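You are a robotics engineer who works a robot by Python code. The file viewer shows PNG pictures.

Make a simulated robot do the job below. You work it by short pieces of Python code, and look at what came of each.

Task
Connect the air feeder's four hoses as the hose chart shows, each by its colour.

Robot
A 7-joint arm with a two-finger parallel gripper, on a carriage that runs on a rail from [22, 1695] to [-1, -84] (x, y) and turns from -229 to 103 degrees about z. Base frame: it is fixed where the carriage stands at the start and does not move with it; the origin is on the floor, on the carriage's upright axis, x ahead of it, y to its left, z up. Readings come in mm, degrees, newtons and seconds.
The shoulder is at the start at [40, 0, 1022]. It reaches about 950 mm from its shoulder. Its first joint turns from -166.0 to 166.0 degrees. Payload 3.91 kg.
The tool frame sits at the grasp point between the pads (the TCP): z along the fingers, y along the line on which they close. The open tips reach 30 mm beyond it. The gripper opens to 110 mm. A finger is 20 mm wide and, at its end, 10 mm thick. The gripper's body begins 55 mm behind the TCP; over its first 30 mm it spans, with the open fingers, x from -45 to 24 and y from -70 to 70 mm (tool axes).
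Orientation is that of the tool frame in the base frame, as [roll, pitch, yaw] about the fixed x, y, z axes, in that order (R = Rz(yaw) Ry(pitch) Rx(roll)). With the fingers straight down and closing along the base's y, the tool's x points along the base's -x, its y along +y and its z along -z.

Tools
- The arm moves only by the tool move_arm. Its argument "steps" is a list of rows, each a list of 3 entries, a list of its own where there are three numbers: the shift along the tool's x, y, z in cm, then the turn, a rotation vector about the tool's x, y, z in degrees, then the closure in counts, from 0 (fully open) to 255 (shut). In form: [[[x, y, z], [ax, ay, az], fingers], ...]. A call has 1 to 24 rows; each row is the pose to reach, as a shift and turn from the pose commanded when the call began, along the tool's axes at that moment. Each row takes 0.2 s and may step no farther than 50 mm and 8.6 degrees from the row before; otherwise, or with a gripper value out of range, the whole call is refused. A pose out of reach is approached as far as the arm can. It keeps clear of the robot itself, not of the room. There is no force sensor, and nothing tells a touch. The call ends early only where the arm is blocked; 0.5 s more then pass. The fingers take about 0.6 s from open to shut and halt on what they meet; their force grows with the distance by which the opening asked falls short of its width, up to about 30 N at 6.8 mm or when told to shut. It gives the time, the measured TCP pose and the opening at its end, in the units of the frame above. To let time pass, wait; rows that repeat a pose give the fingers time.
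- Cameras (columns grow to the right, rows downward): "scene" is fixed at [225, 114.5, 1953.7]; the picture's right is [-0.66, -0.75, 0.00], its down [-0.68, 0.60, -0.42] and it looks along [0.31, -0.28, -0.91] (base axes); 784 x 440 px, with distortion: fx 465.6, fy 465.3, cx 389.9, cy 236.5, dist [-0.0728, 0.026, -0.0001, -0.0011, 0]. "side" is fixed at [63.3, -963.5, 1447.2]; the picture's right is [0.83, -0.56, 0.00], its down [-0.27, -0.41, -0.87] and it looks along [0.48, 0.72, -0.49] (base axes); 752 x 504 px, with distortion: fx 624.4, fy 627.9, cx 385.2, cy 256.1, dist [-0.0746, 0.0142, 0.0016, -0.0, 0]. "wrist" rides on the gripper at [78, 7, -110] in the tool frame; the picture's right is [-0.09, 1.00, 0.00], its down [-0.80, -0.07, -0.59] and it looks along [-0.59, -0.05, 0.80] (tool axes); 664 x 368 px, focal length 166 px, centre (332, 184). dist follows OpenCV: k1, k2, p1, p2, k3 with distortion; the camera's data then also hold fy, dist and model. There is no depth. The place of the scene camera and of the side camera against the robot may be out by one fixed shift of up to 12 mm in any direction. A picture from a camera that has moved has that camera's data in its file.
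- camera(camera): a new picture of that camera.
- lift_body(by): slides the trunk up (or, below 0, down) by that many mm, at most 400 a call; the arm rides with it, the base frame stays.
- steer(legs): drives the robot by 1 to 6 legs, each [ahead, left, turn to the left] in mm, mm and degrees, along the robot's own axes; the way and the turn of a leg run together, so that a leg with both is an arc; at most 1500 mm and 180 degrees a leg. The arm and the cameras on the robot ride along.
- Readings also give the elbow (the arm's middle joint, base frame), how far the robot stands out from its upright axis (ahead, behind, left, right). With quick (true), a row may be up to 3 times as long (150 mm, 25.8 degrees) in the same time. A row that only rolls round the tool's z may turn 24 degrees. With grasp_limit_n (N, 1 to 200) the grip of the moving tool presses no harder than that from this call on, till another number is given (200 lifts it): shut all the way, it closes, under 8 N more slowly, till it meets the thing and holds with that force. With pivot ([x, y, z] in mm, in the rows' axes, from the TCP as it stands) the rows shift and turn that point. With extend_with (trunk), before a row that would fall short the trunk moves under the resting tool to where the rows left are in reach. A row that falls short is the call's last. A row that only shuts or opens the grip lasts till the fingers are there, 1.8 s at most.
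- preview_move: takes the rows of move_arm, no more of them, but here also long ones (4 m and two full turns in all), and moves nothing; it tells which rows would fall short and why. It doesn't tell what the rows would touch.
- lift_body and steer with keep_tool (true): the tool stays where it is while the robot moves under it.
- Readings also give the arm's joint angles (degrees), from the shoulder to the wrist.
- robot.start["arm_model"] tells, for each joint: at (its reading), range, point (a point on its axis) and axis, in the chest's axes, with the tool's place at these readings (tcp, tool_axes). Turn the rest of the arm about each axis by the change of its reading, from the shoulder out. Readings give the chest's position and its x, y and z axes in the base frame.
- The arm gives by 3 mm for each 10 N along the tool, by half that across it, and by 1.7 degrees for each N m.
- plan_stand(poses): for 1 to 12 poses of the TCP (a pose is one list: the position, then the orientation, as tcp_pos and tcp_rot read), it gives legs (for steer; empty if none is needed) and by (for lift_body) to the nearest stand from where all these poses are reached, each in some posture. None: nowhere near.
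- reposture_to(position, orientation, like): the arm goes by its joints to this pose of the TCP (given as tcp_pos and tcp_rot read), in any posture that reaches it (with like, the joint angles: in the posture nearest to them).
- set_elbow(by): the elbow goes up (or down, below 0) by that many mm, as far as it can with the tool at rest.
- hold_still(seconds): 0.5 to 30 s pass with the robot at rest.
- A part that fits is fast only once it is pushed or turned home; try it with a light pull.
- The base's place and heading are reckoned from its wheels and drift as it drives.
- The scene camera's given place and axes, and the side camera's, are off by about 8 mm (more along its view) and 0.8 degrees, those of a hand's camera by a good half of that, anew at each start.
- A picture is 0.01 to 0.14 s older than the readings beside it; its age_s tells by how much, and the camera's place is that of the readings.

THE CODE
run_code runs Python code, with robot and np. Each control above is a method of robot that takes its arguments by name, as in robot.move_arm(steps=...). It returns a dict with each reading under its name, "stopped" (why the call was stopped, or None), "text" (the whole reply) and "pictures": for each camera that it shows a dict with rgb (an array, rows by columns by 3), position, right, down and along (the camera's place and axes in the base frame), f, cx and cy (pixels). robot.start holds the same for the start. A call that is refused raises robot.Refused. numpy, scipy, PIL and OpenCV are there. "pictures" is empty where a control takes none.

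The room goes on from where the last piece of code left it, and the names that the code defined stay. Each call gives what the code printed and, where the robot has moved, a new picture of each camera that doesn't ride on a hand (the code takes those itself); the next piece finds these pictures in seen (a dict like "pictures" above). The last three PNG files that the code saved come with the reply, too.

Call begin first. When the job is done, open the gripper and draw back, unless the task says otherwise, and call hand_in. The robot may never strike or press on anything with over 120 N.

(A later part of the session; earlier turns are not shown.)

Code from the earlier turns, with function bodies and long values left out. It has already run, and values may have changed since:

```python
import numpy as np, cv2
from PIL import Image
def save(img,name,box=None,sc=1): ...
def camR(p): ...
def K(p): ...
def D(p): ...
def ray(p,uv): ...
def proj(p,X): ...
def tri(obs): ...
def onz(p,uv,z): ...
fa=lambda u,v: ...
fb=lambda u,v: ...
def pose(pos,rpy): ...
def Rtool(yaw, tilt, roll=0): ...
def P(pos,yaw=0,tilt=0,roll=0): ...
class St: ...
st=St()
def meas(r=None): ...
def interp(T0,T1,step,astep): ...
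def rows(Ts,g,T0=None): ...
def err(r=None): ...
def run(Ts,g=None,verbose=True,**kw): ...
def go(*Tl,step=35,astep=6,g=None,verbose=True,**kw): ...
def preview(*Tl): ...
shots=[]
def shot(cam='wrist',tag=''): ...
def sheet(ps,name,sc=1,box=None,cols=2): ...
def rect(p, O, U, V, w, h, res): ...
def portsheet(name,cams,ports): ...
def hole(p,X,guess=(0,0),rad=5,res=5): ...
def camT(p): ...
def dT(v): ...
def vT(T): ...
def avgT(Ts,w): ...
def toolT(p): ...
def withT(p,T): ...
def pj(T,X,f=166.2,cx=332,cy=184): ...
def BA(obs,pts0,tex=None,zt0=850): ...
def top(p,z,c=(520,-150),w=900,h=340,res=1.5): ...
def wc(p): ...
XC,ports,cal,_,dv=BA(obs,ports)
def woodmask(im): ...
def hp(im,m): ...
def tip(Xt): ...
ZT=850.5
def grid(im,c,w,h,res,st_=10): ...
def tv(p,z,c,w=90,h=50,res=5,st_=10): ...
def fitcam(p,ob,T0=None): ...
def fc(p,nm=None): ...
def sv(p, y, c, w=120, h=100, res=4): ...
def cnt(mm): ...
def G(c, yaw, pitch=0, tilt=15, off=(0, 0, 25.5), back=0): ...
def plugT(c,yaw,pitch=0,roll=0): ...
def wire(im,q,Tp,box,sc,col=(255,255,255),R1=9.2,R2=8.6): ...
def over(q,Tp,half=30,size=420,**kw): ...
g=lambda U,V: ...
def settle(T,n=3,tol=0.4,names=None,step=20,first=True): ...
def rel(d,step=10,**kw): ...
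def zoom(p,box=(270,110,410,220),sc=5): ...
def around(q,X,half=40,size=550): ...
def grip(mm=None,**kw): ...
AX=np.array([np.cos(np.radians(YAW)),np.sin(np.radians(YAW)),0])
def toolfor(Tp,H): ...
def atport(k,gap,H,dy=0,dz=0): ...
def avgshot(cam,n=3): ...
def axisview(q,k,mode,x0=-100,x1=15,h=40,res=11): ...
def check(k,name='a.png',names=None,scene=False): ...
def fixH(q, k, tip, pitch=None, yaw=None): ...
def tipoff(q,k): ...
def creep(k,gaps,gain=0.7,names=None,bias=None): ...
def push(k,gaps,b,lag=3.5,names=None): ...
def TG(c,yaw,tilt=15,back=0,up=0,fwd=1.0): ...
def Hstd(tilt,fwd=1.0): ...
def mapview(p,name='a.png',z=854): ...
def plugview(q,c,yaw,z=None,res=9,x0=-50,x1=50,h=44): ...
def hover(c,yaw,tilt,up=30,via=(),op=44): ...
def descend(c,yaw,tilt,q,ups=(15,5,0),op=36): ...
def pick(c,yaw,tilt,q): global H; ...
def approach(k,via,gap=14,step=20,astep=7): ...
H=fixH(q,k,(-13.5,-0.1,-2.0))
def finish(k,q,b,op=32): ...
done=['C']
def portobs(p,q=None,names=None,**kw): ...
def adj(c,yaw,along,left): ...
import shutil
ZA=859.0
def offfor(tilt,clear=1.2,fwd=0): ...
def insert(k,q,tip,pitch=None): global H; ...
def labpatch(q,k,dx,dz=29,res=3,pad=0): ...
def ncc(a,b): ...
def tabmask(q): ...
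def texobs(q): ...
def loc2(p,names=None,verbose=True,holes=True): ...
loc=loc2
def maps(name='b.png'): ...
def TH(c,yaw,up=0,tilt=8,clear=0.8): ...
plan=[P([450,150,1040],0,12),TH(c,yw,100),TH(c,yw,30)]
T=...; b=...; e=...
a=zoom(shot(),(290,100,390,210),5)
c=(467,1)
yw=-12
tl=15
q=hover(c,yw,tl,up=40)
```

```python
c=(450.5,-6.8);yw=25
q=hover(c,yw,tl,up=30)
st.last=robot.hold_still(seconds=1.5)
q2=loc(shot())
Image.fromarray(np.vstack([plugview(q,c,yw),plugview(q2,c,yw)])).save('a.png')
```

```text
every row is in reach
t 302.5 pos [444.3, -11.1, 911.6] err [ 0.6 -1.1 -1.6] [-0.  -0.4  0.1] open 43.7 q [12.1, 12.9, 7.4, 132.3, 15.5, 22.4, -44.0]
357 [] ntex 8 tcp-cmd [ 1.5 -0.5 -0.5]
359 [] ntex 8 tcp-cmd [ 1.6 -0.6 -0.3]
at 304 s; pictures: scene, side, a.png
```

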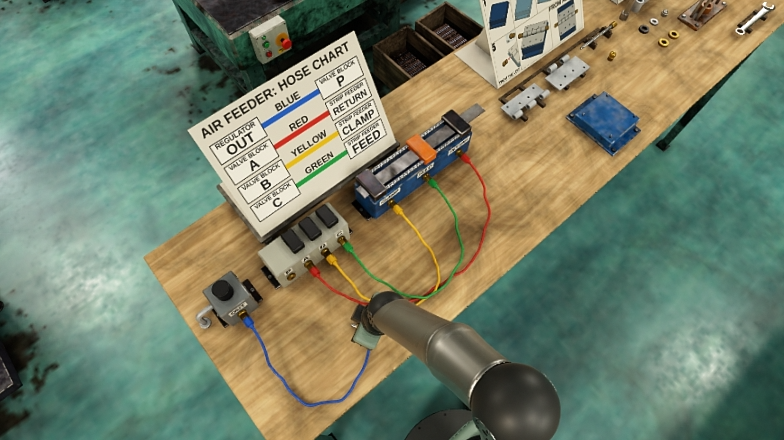

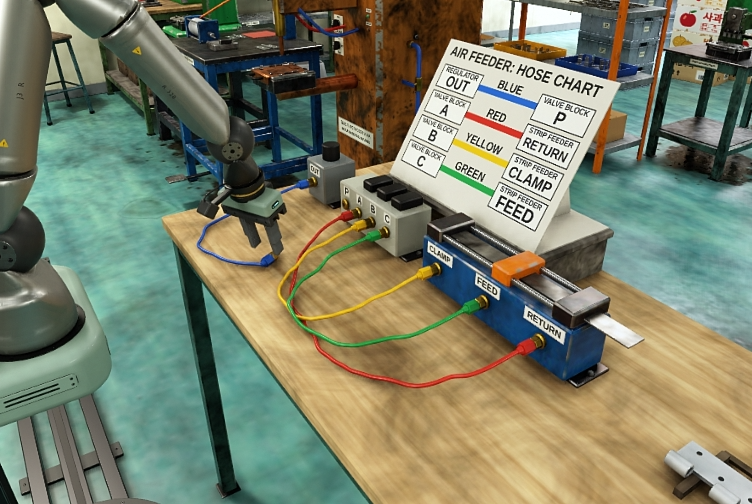

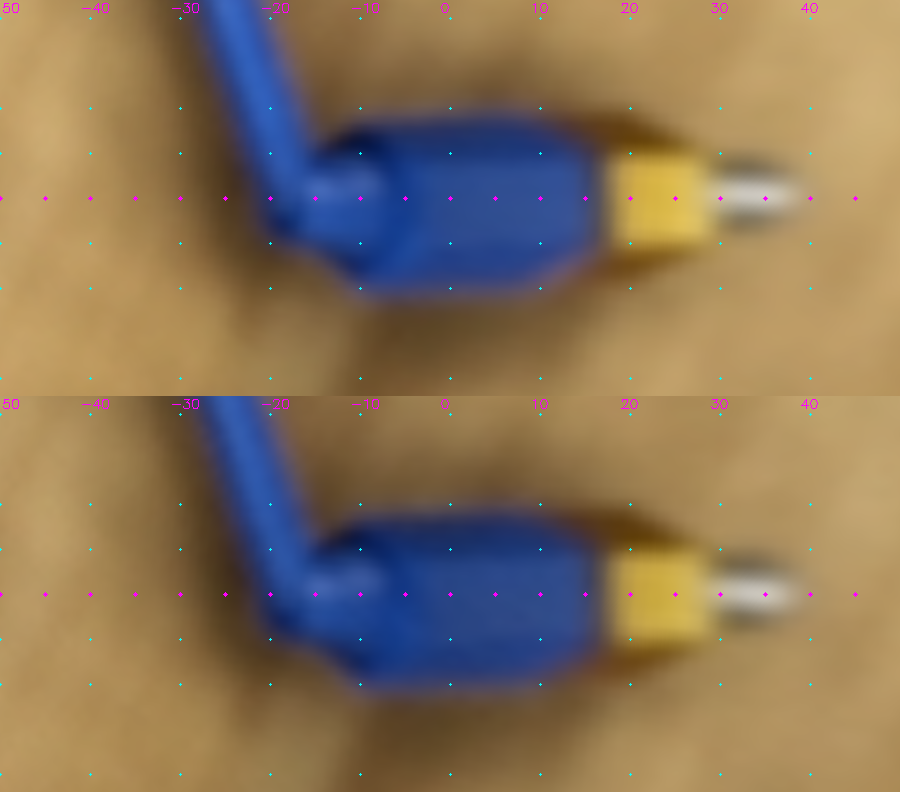

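```python
c=adj(c,yw,0,-0.7);yw=26.6
q=pick(c,yw,tl,q2);shutil.copy('a.png','c.png')
k='P'
if 15<st.last['opening']<20:
    q,d=approach(k,[plugT([490,20,895],10),plugT([550,47,902],0)])
```

```text
up 15 off [ 0.3 -0.2 -1.5] bias [-1.1  0.4  0.2]
up 5 off [ 0.5 -0.3 -0.9] bias [-1.3  0.6  1.3]
up 0 off [-1.  -0.9  1.2] bias [-1.7  0.8  1.9]
off [0.7 1.2 0.4]
t 307.9 pos [444.4, -10.9, 883.7] err [ 1.2 -1.5 -0.5] [-0.1 -0.   0.1] open 18.4 q [13.6, 17.1, 9.1, 133.3, 17.2, 17.7, -47.7]
H [ 0.1  0.  25.4]
t 309.2 pos [443.5, -9.5, 911.7] err [ 0.3 -0.1  2.5] [-0.1 -0.   0.1] open 18.4 q [12.8, 13.1, 8.1, 132.4, 15.8, 22.4, -45.8]
every row is in reach
t 311.7 pos [594.0, 47.1, 923.4] err [ 0.1 -1.4 -1.6] [0.  0.1 0.2] open 18.5 q [-11.0, 28.7, -7.2, 104.2, 3.7, 32.5, 2.8]
368 [] ntex 4 tcp-cmd [ 0.8 -1.3 -1.1]
model tip along,left,up [-13.2  -1.1  -1.1]
at 312 s; pictures: scene, side, c.png, a.png
```

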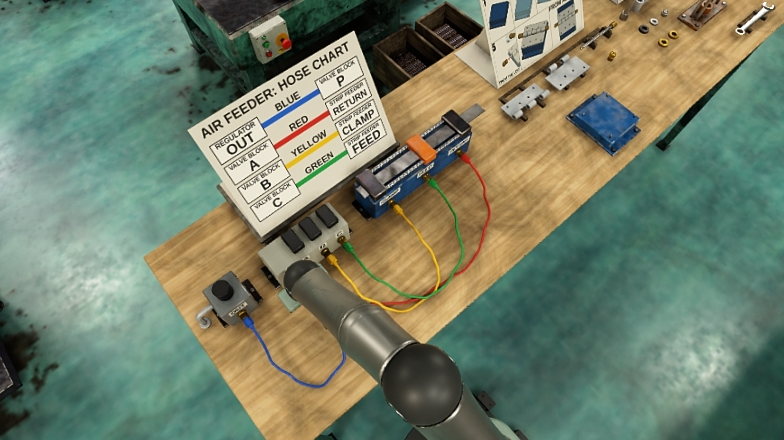

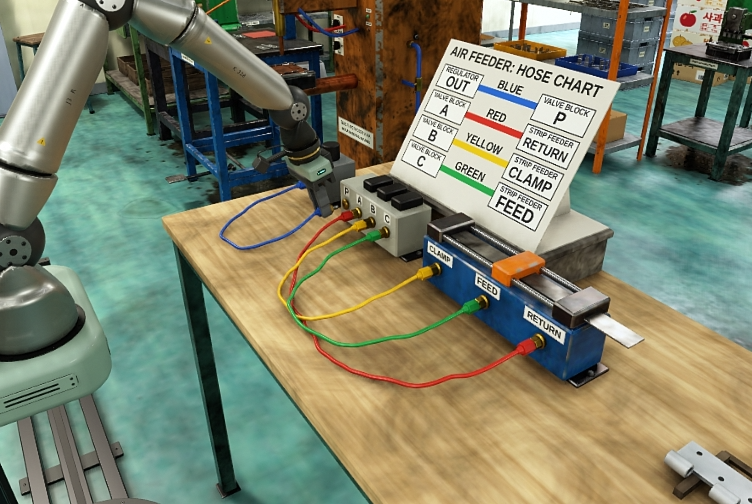

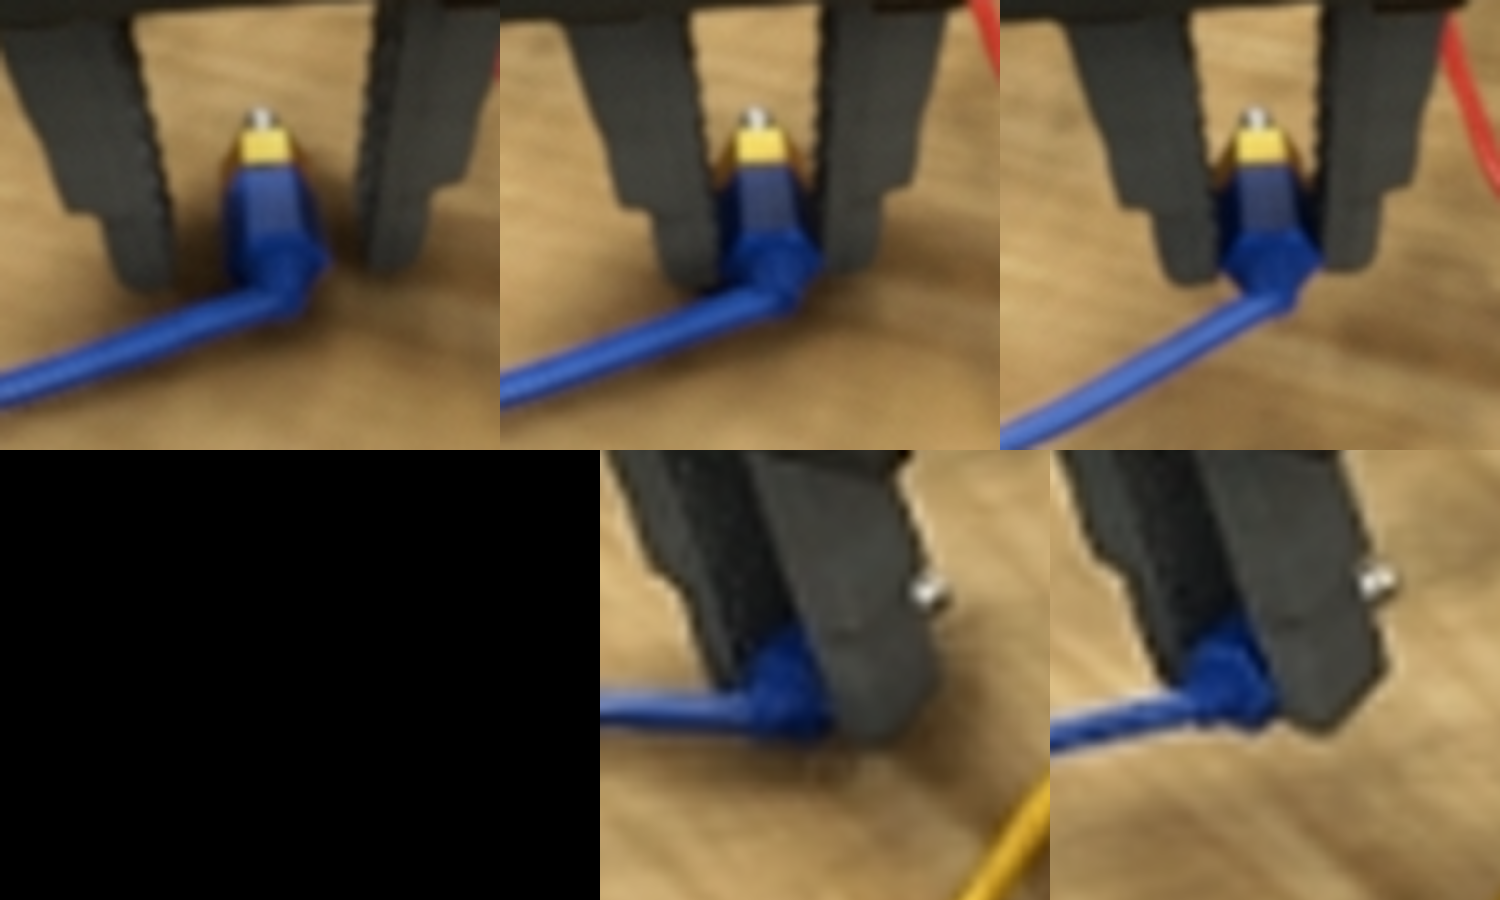

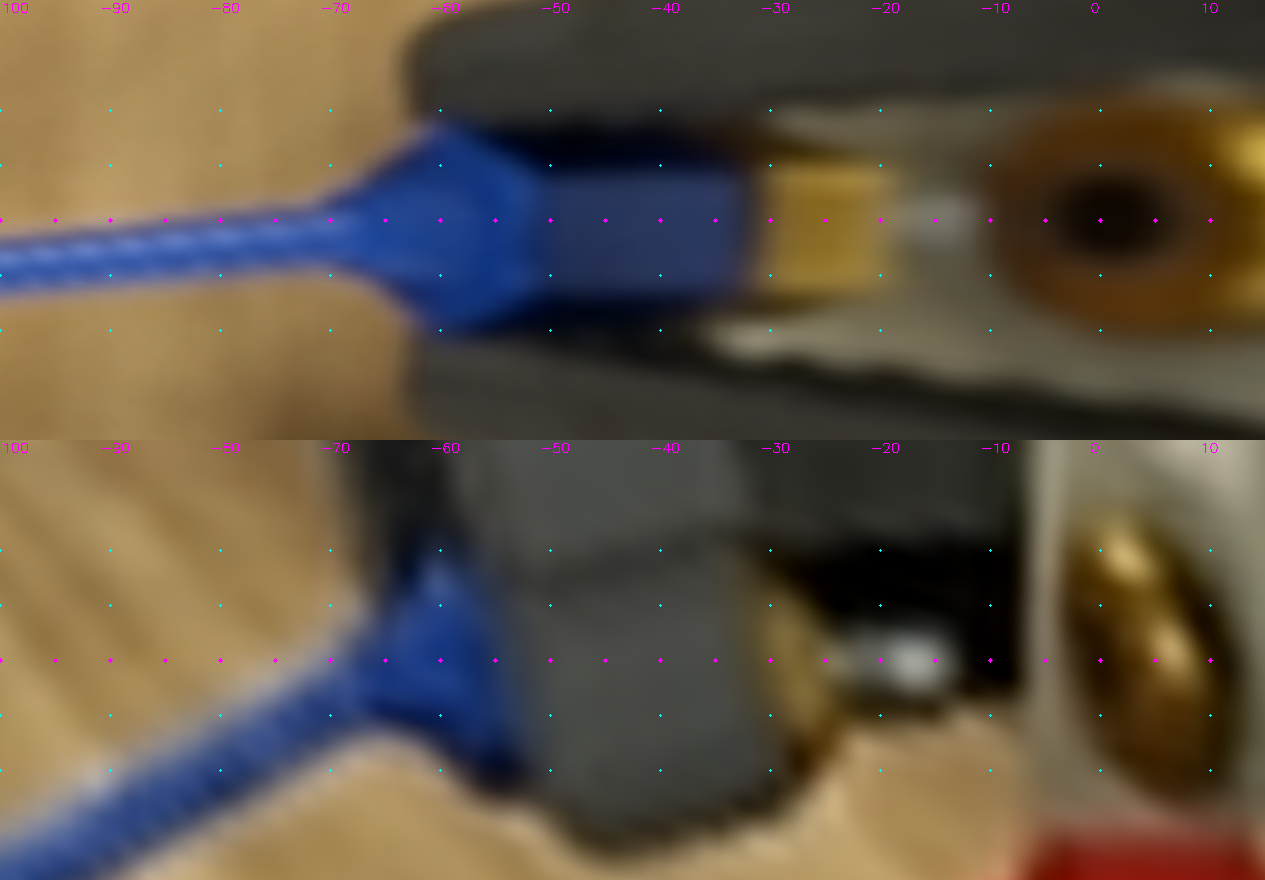

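```python
q,b=insert(k,q,(-13.6,-1.0,-1.2))
shutil.copy('a.png','c.png')
if tipoff(q,k)[0]>13.8 and finish(k,q,b):
    go(P([560,60,1030],0,15),astep=8)
```

```text
370 gap asked 12 tip [-11.3  -0.1  -1.5] bias [0.  0.8 0.6] open 18.5 reading err [ 0.8 -0.3 -1.8]
371 gap asked 9 tip [-7.6 -0.8  0.5] bias [0.  0.8 1.7] open 18.5 reading err [ 0.9 -2.3 -1.7]
372 gap asked 6 tip [-5.3  0.1 -0.4] bias [0.  1.3 1.4] open 18.5 reading err [ 0.9 -1.4 -2.2]
373 gap asked 3 tip [-1.9  0.9  0.7] bias [0.  1.3 1.6] open 18.5 reading err [ 1.4 -1.  -1.4]
374 gap asked 1.5 tip [-0.4  1.   0.7] bias [0.  0.6 1.1] open 18.5 reading err [ 1.5 -0.  -0.3]
375 depth asked 1 tip [ 1.6 -0.8 -0.8] open 18.5 reading err [ 0.2  0.2 -1.8] [-0.  -0.   0.2]
376 depth asked 3 tip [ 3.4 -1.3 -0.6] open 18.7 reading err [ 0.6 -0.7 -1.5] [-0.  -0.   0.2]
377 depth asked 6 tip [ 5.8 -1.1 -0.3] open 18.7 reading err [-0.4 -1.5 -0.9] [0.  0.3 0.2]
378 depth asked 9 tip [ 8.2 -0.6 -1. ] open 18.7 reading err [-1.4 -0.9 -2.6] [0.  0.4 0.2]
379 depth asked 12 tip [10.3 -0.4 -0.5] open 18.7 reading err [-2.1  0.3 -1.1] [-0.1  0.4  0.2]
380 depth asked 14 tip [11.1 -0.3 -0.5] open 18.7 reading err [-3.7  0.4 -1.1] [0.  0.6 0.3]
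381 depth asked 16 tip [12.7 -0.3 -0.4] open 18.7 reading err [-4.1 -0.3 -0.8] [-0.1  0.7  0.2]
382 depth asked 18 tip [15.7 -0.3 -0.7] open 18.7 reading err [-2.2 -1.  -1.3] [-0.1  0.7  0.1]
383 depth asked 19 tip [16.5 -0.2 -1.1] open 18.7 reading err [-3.2 -0.2 -1.4] [-0.1  0.7  0.1]
384 depth asked 20 tip [16.8 -0.2 -1.1] open 18.7 reading err [-4.2 -0.2 -1.4] [-0.1  0.7  0.1]
385 depth asked 21 tip [17.  -0.2 -1.2] open 18.7 reading err [-5.2 -0.2 -1.3] [-0.1  1.   0.1]
386 depth asked 22 tip [17.6  0.1 -1. ] open 18.7 reading err [-6.  -0.1 -1.3] [-0.1  1.2  0.2]
387 depth asked 23 tip [18.   0.5 -1.1] open 18.4 reading err [-6.8 -0.1 -1.4] [-0.2  1.4  0.2]
388 depth asked 24 tip [18.6  0.4 -1. ] open 18.4 reading err [-7.5  0.3 -0.8] [-0.1  1.6  0.2]
389 [] ntex 0 tcp-cmd [-4.9  0.5 -0.8]
model tip along,left,up [18.6  0.4 -1. ]
391 depth asked 20.63440244500896 tip [17.4  0.1 -0.9] open 18.0 reading err [-4.4  0.1 -1.1] [0.  1.2 0.2]
392 depth asked 16.13440244500896 tip [16.6 -0.1 -1.8] open 18.0 reading err [ 0.3 -0.8 -2.7] [-0.1  0.5  0.2]
393 depth asked 18.63440244500896 tip [17.3 -0.1 -1.8] open 18.0 reading err [-2.1 -0.9 -2.6] [0.  0.6 0.2]
MOVED on pull
at 322 s; pictures: scene, side, a.png, b.png, c.png
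```

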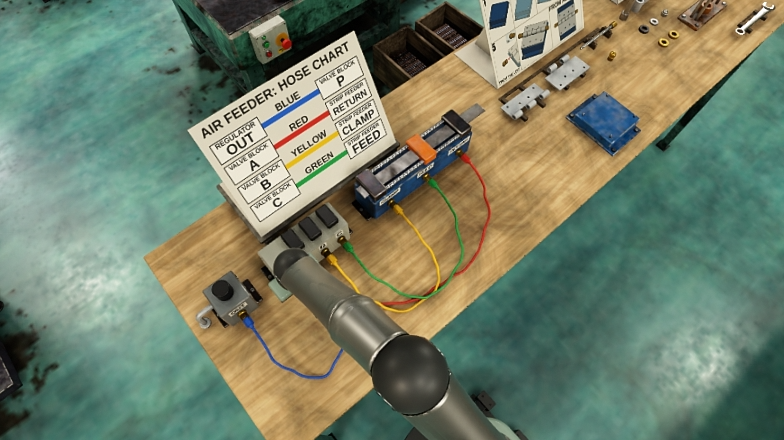

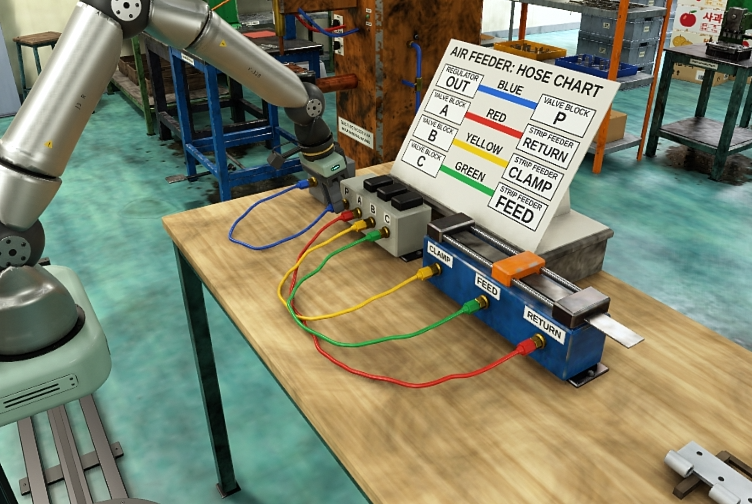

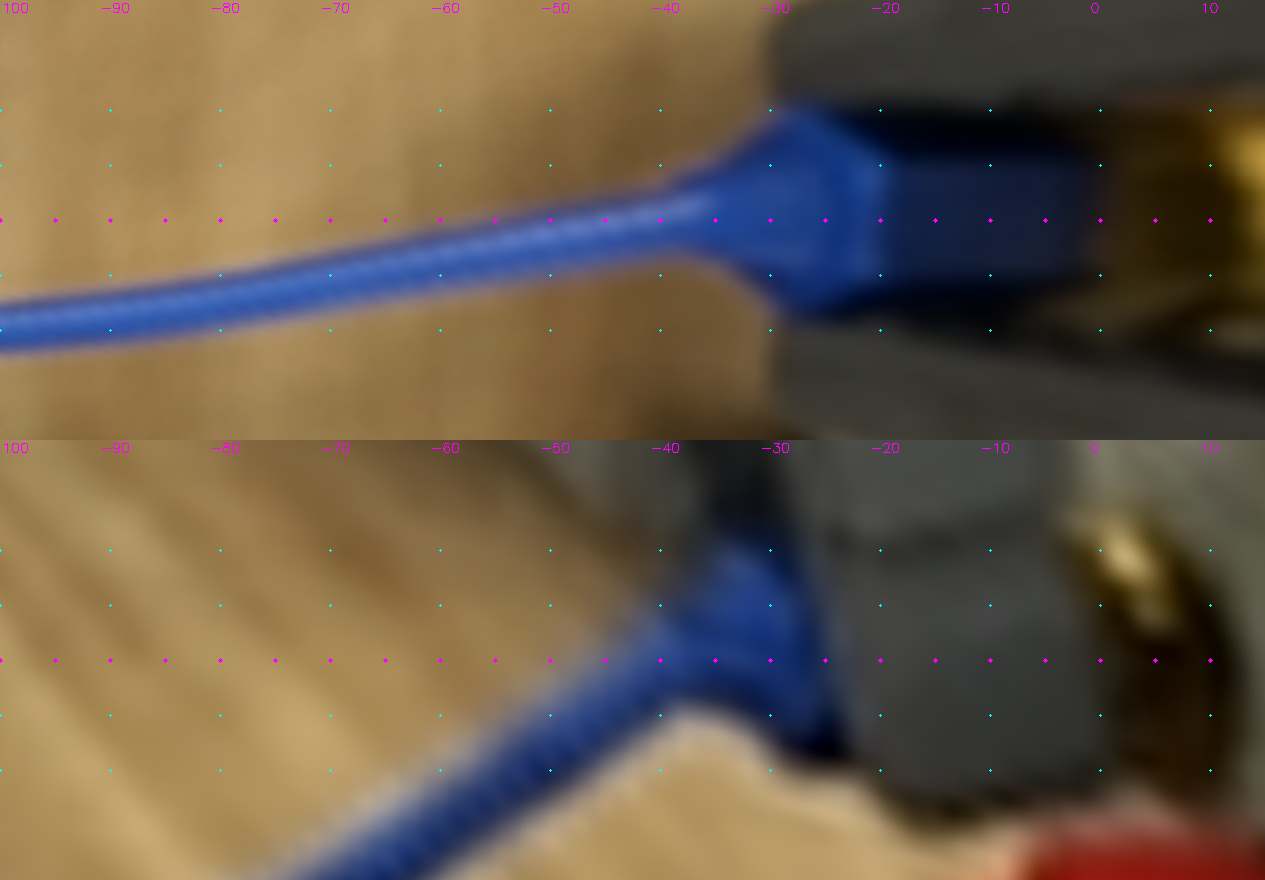

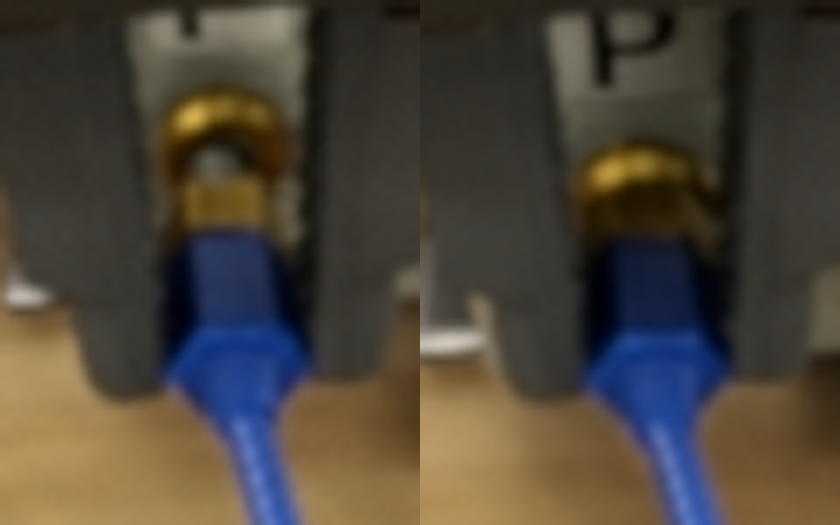

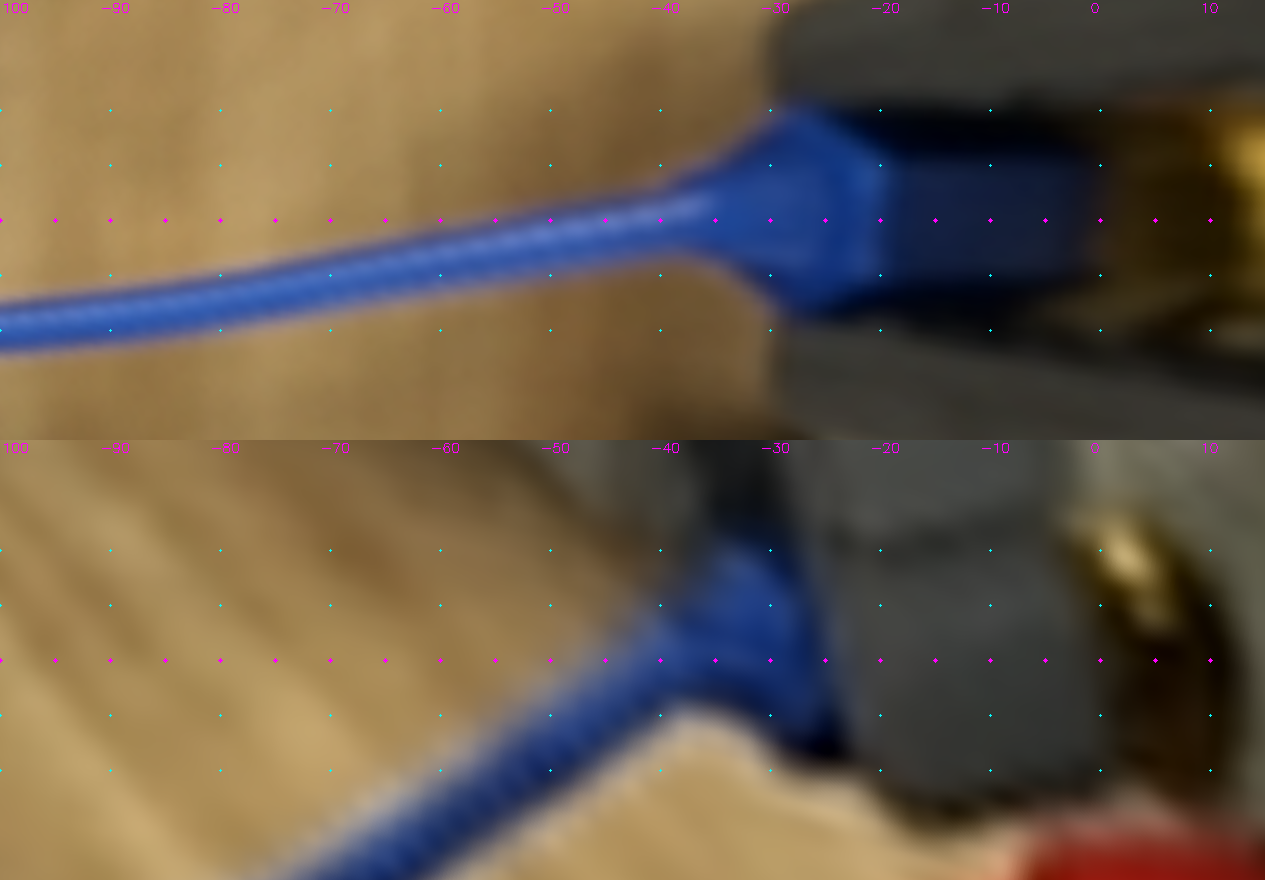

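```python
def shift(p0,p1,box):
    a=cv2.resize(p0['rgb'][box[1]:box[3],box[0]:box[2],1].astype('f4'),None,fx=8,fy=8,interpolation=cv2.INTER_CUBIC)
    bb=cv2.resize(p1['rgb'][box[1]-3:box[3]+3,box[0]-3:box[2]+3,1].astype('f4'),None,fx=8,fy=8,interpolation=cv2.INTER_CUBIC)
    r=cv2.matchTemplate(bb,a,cv2.TM_CCOEFF_NORMED);v,u=np.unravel_index(r.argmax(),r.shape);return (u-24)/8,(v-24)/8
p0=shots[389]
for dd in (16,13.3,16):
    T=atport(k,-dd,H);T[:3,3]+=b;go(T,step=3,verbose=False);p=shot()
    print(dd,'reading depth',round(dd+err()[0]@AX,1),'port shift px',shift(p0,p,(333,180,350,203)),'sleeve shift px',shift(p0,p,(326,150,350,168)))
Image.fromarray(np.hstack([zoom(x,(310,135,370,210),7) for x in (p0,p)])).save('b.png')
```

```text
16 reading depth 16.5 port shift px (np.float64(0.125), np.float64(0.25)) sleeve shift px (np.float64(0.0), np.float64(0.0))
13.3 reading depth 16.4 port shift px (np.float64(0.125), np.float64(0.25)) sleeve shift px (np.float64(0.0), np.float64(0.0))
16 reading depth 16.5 port shift px (np.float64(0.125), np.float64(0.25)) sleeve shift px (np.float64(0.0), np.float64(0.0))
at 323 s; pictures: scene, side, b.png
```

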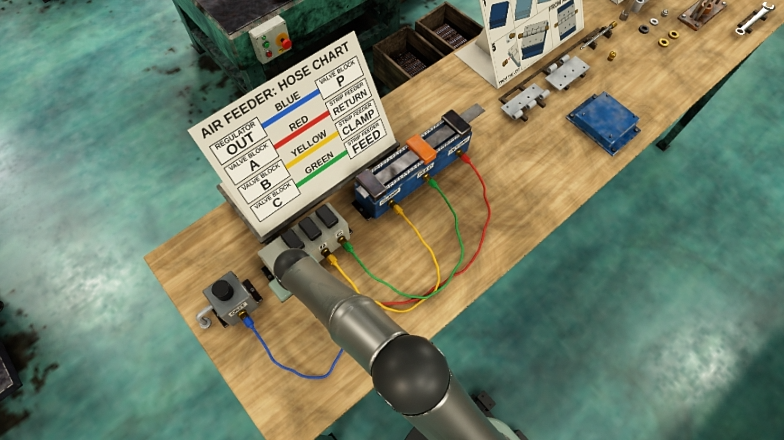

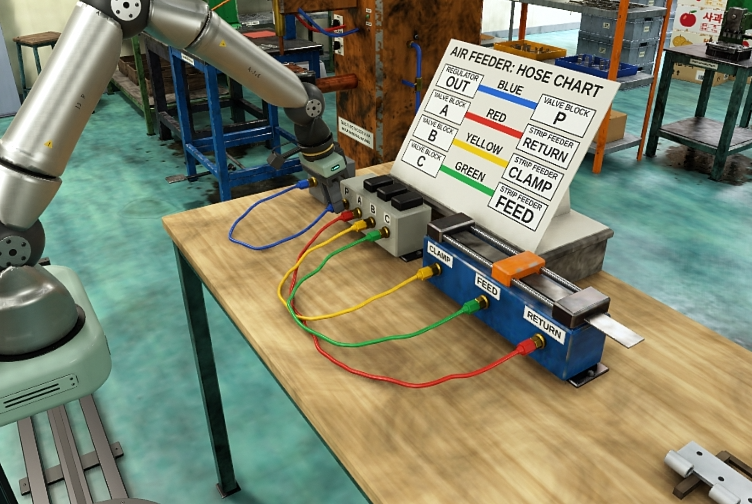

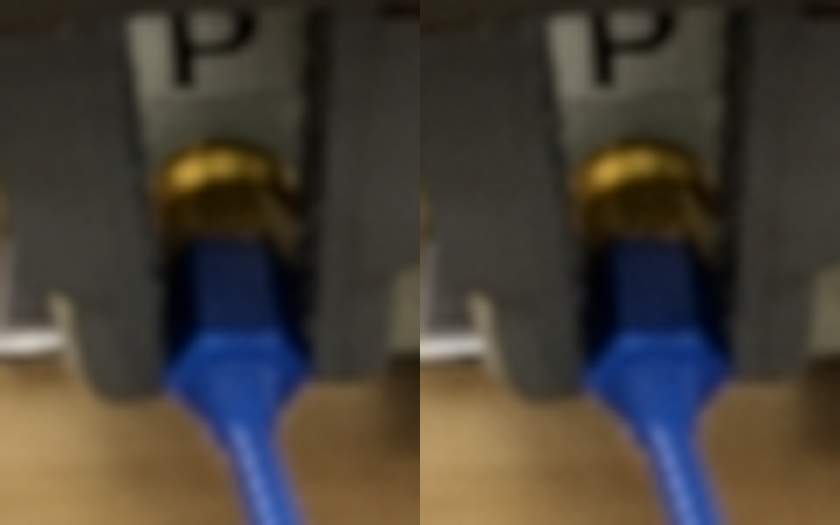

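```python
grip(32);rel(-50*st.T[:3,2],step=14);done.append('P')
views={}
for k_ in ['OUT','P','A','B','C','CLAMP','FEED','RETURN']:
    tl_=15 if k_!='RETURN' else 20
    T=P([ports[k_][0]-35,ports[k_][1],1005 if k_!='RETURN' else 1000],0,tl_)
    pv=preview(T)
    if 'every' not in pv: print(k_,pv);continue
    go(T,verbose=False,g=cnt(60));views[k_]=loc(avgshot('wrist',2),verbose=False)
go(P([480,-420,1080],0,15),P([300,-390,1180],0,5),g=0)
d=fc(avgshot('side'));sc_=fc(avgshot('scene'))
rowsI=[]
for k_ in ['OUT','P','A','B','C','CLAMP','FEED','RETURN']:
    ims=[axisview(views[k_],k_,'y',x0=-55,h=30,res=6),axisview(sc_,k_,'y',x0=-55,h=30,res=6),axisview(d,k_,'z',x0=-55,h=30,res=6)]
    cv2.putText(ims[0],k_,(3,170),0,.6,(255,255,255),2);rowsI.append(np.hstack(ims))
Image.fromarray(np.vstack(rowsI)).save('a.png')
save(d['rgb'],'b.png',(200,30,660,420),3)
```

```text
t 324.0 pos [625.8, 48.1, 924.9] err [ 1.6  0.2 -0.8] [-0.  -0.3  0.2] open 31.4 q [-10.3, 32.2, -6.8, 97.6, 3.9, 35.3, 2.6]
t 325.2 pos [612.1, 48.7, 973.3] err [ 0.8  0.6 -0.7] [-0.  -0.3  0.2] open 31.4 q [-11.0, 26.7, -7.4, 98.2, 3.0, 40.2, 3.3]
t 337.6 pos [301.7, -390.0, 1180.7] err [1.7 0.  0.7] [-0.  -0.2 -0.2] open 109.9 q [48.4, 9.2, -11.2, 88.0, 6.2, 80.4, -60.2]
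at 338 s; pictures: scene, side, a.png, b.png
```

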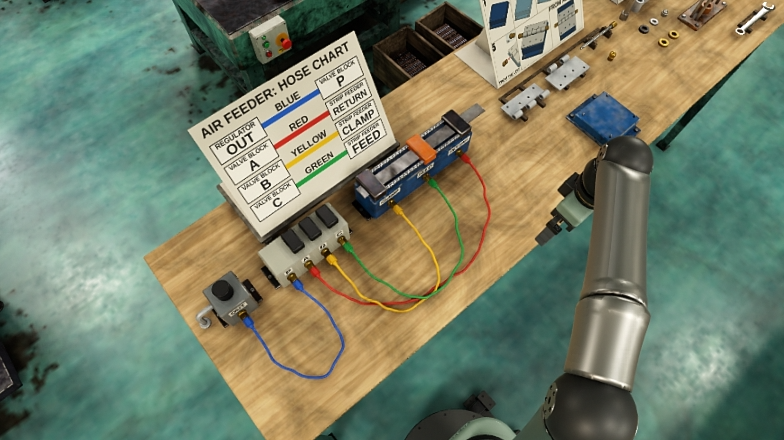

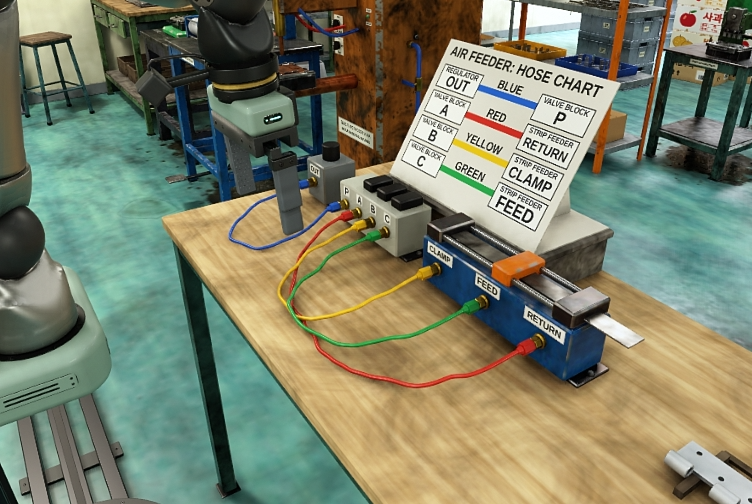

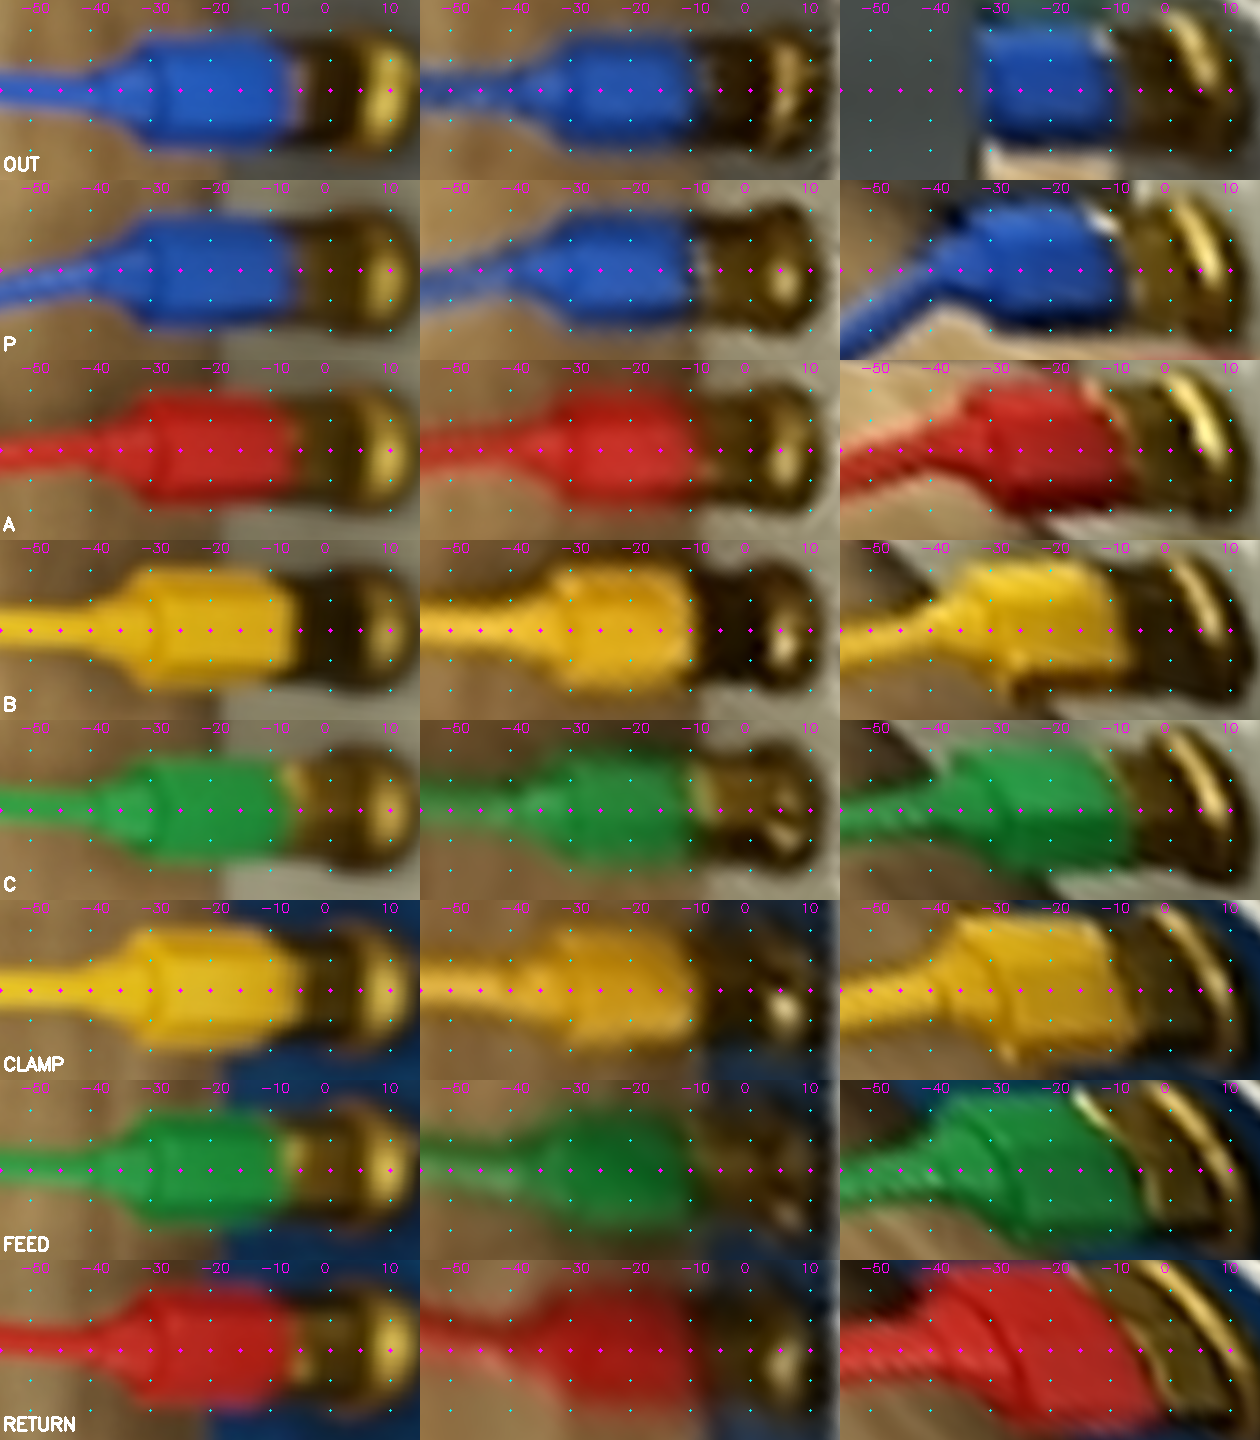

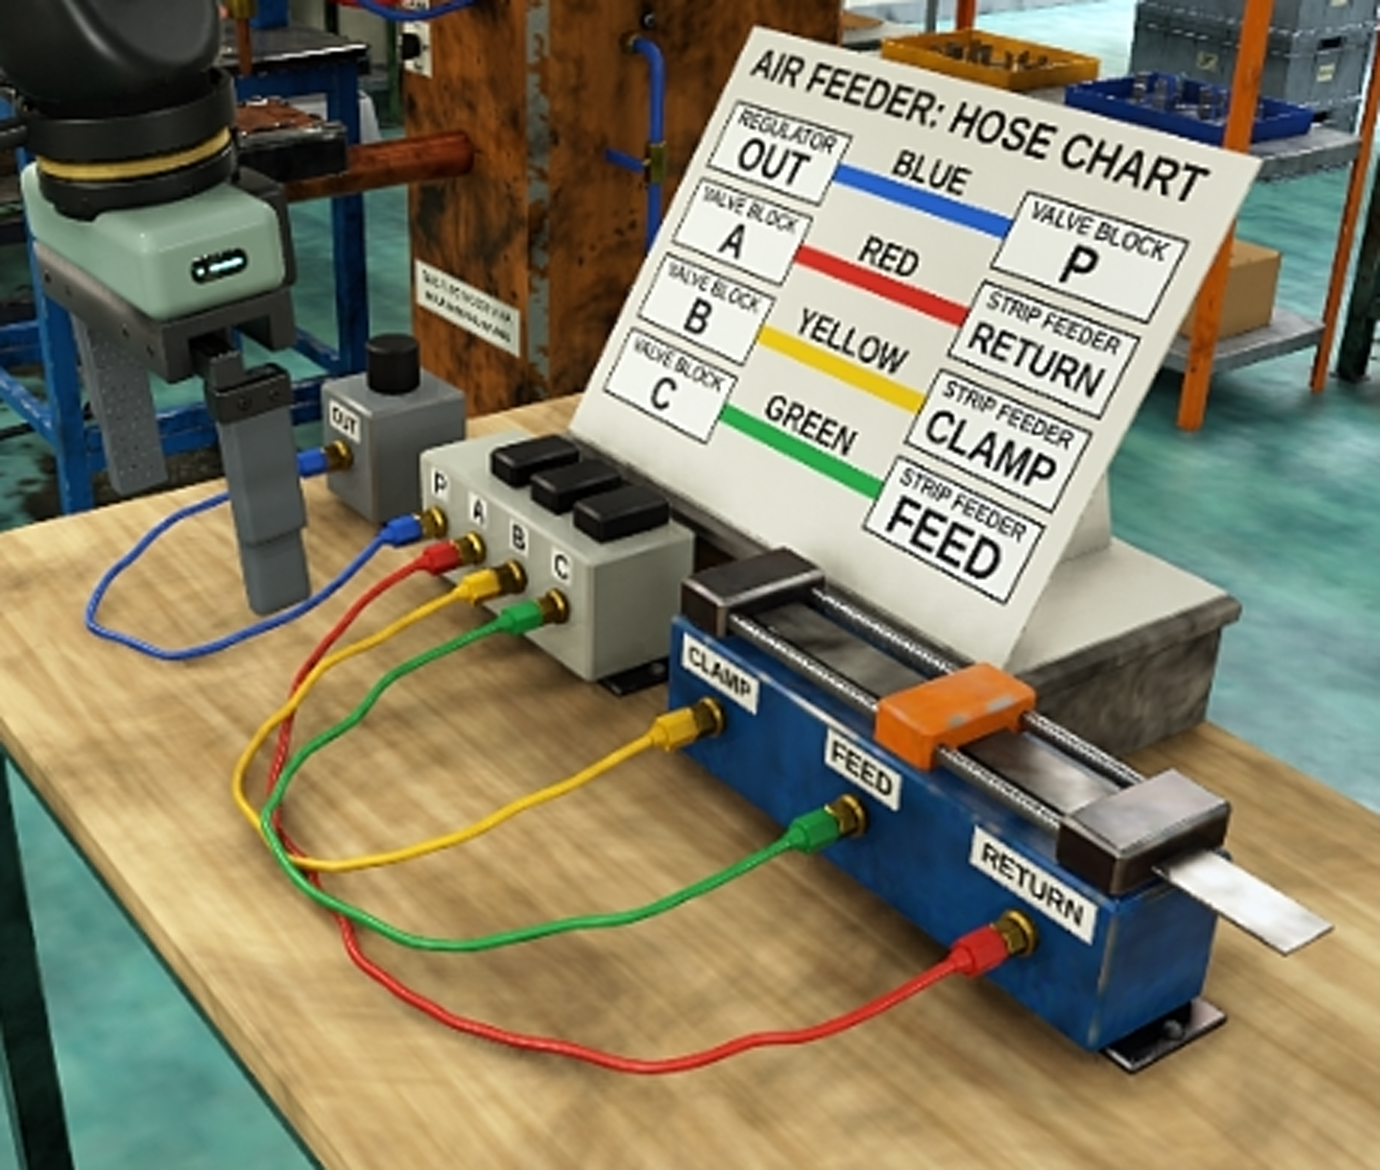

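Request:
hand_in()

```text
Handed in.
```

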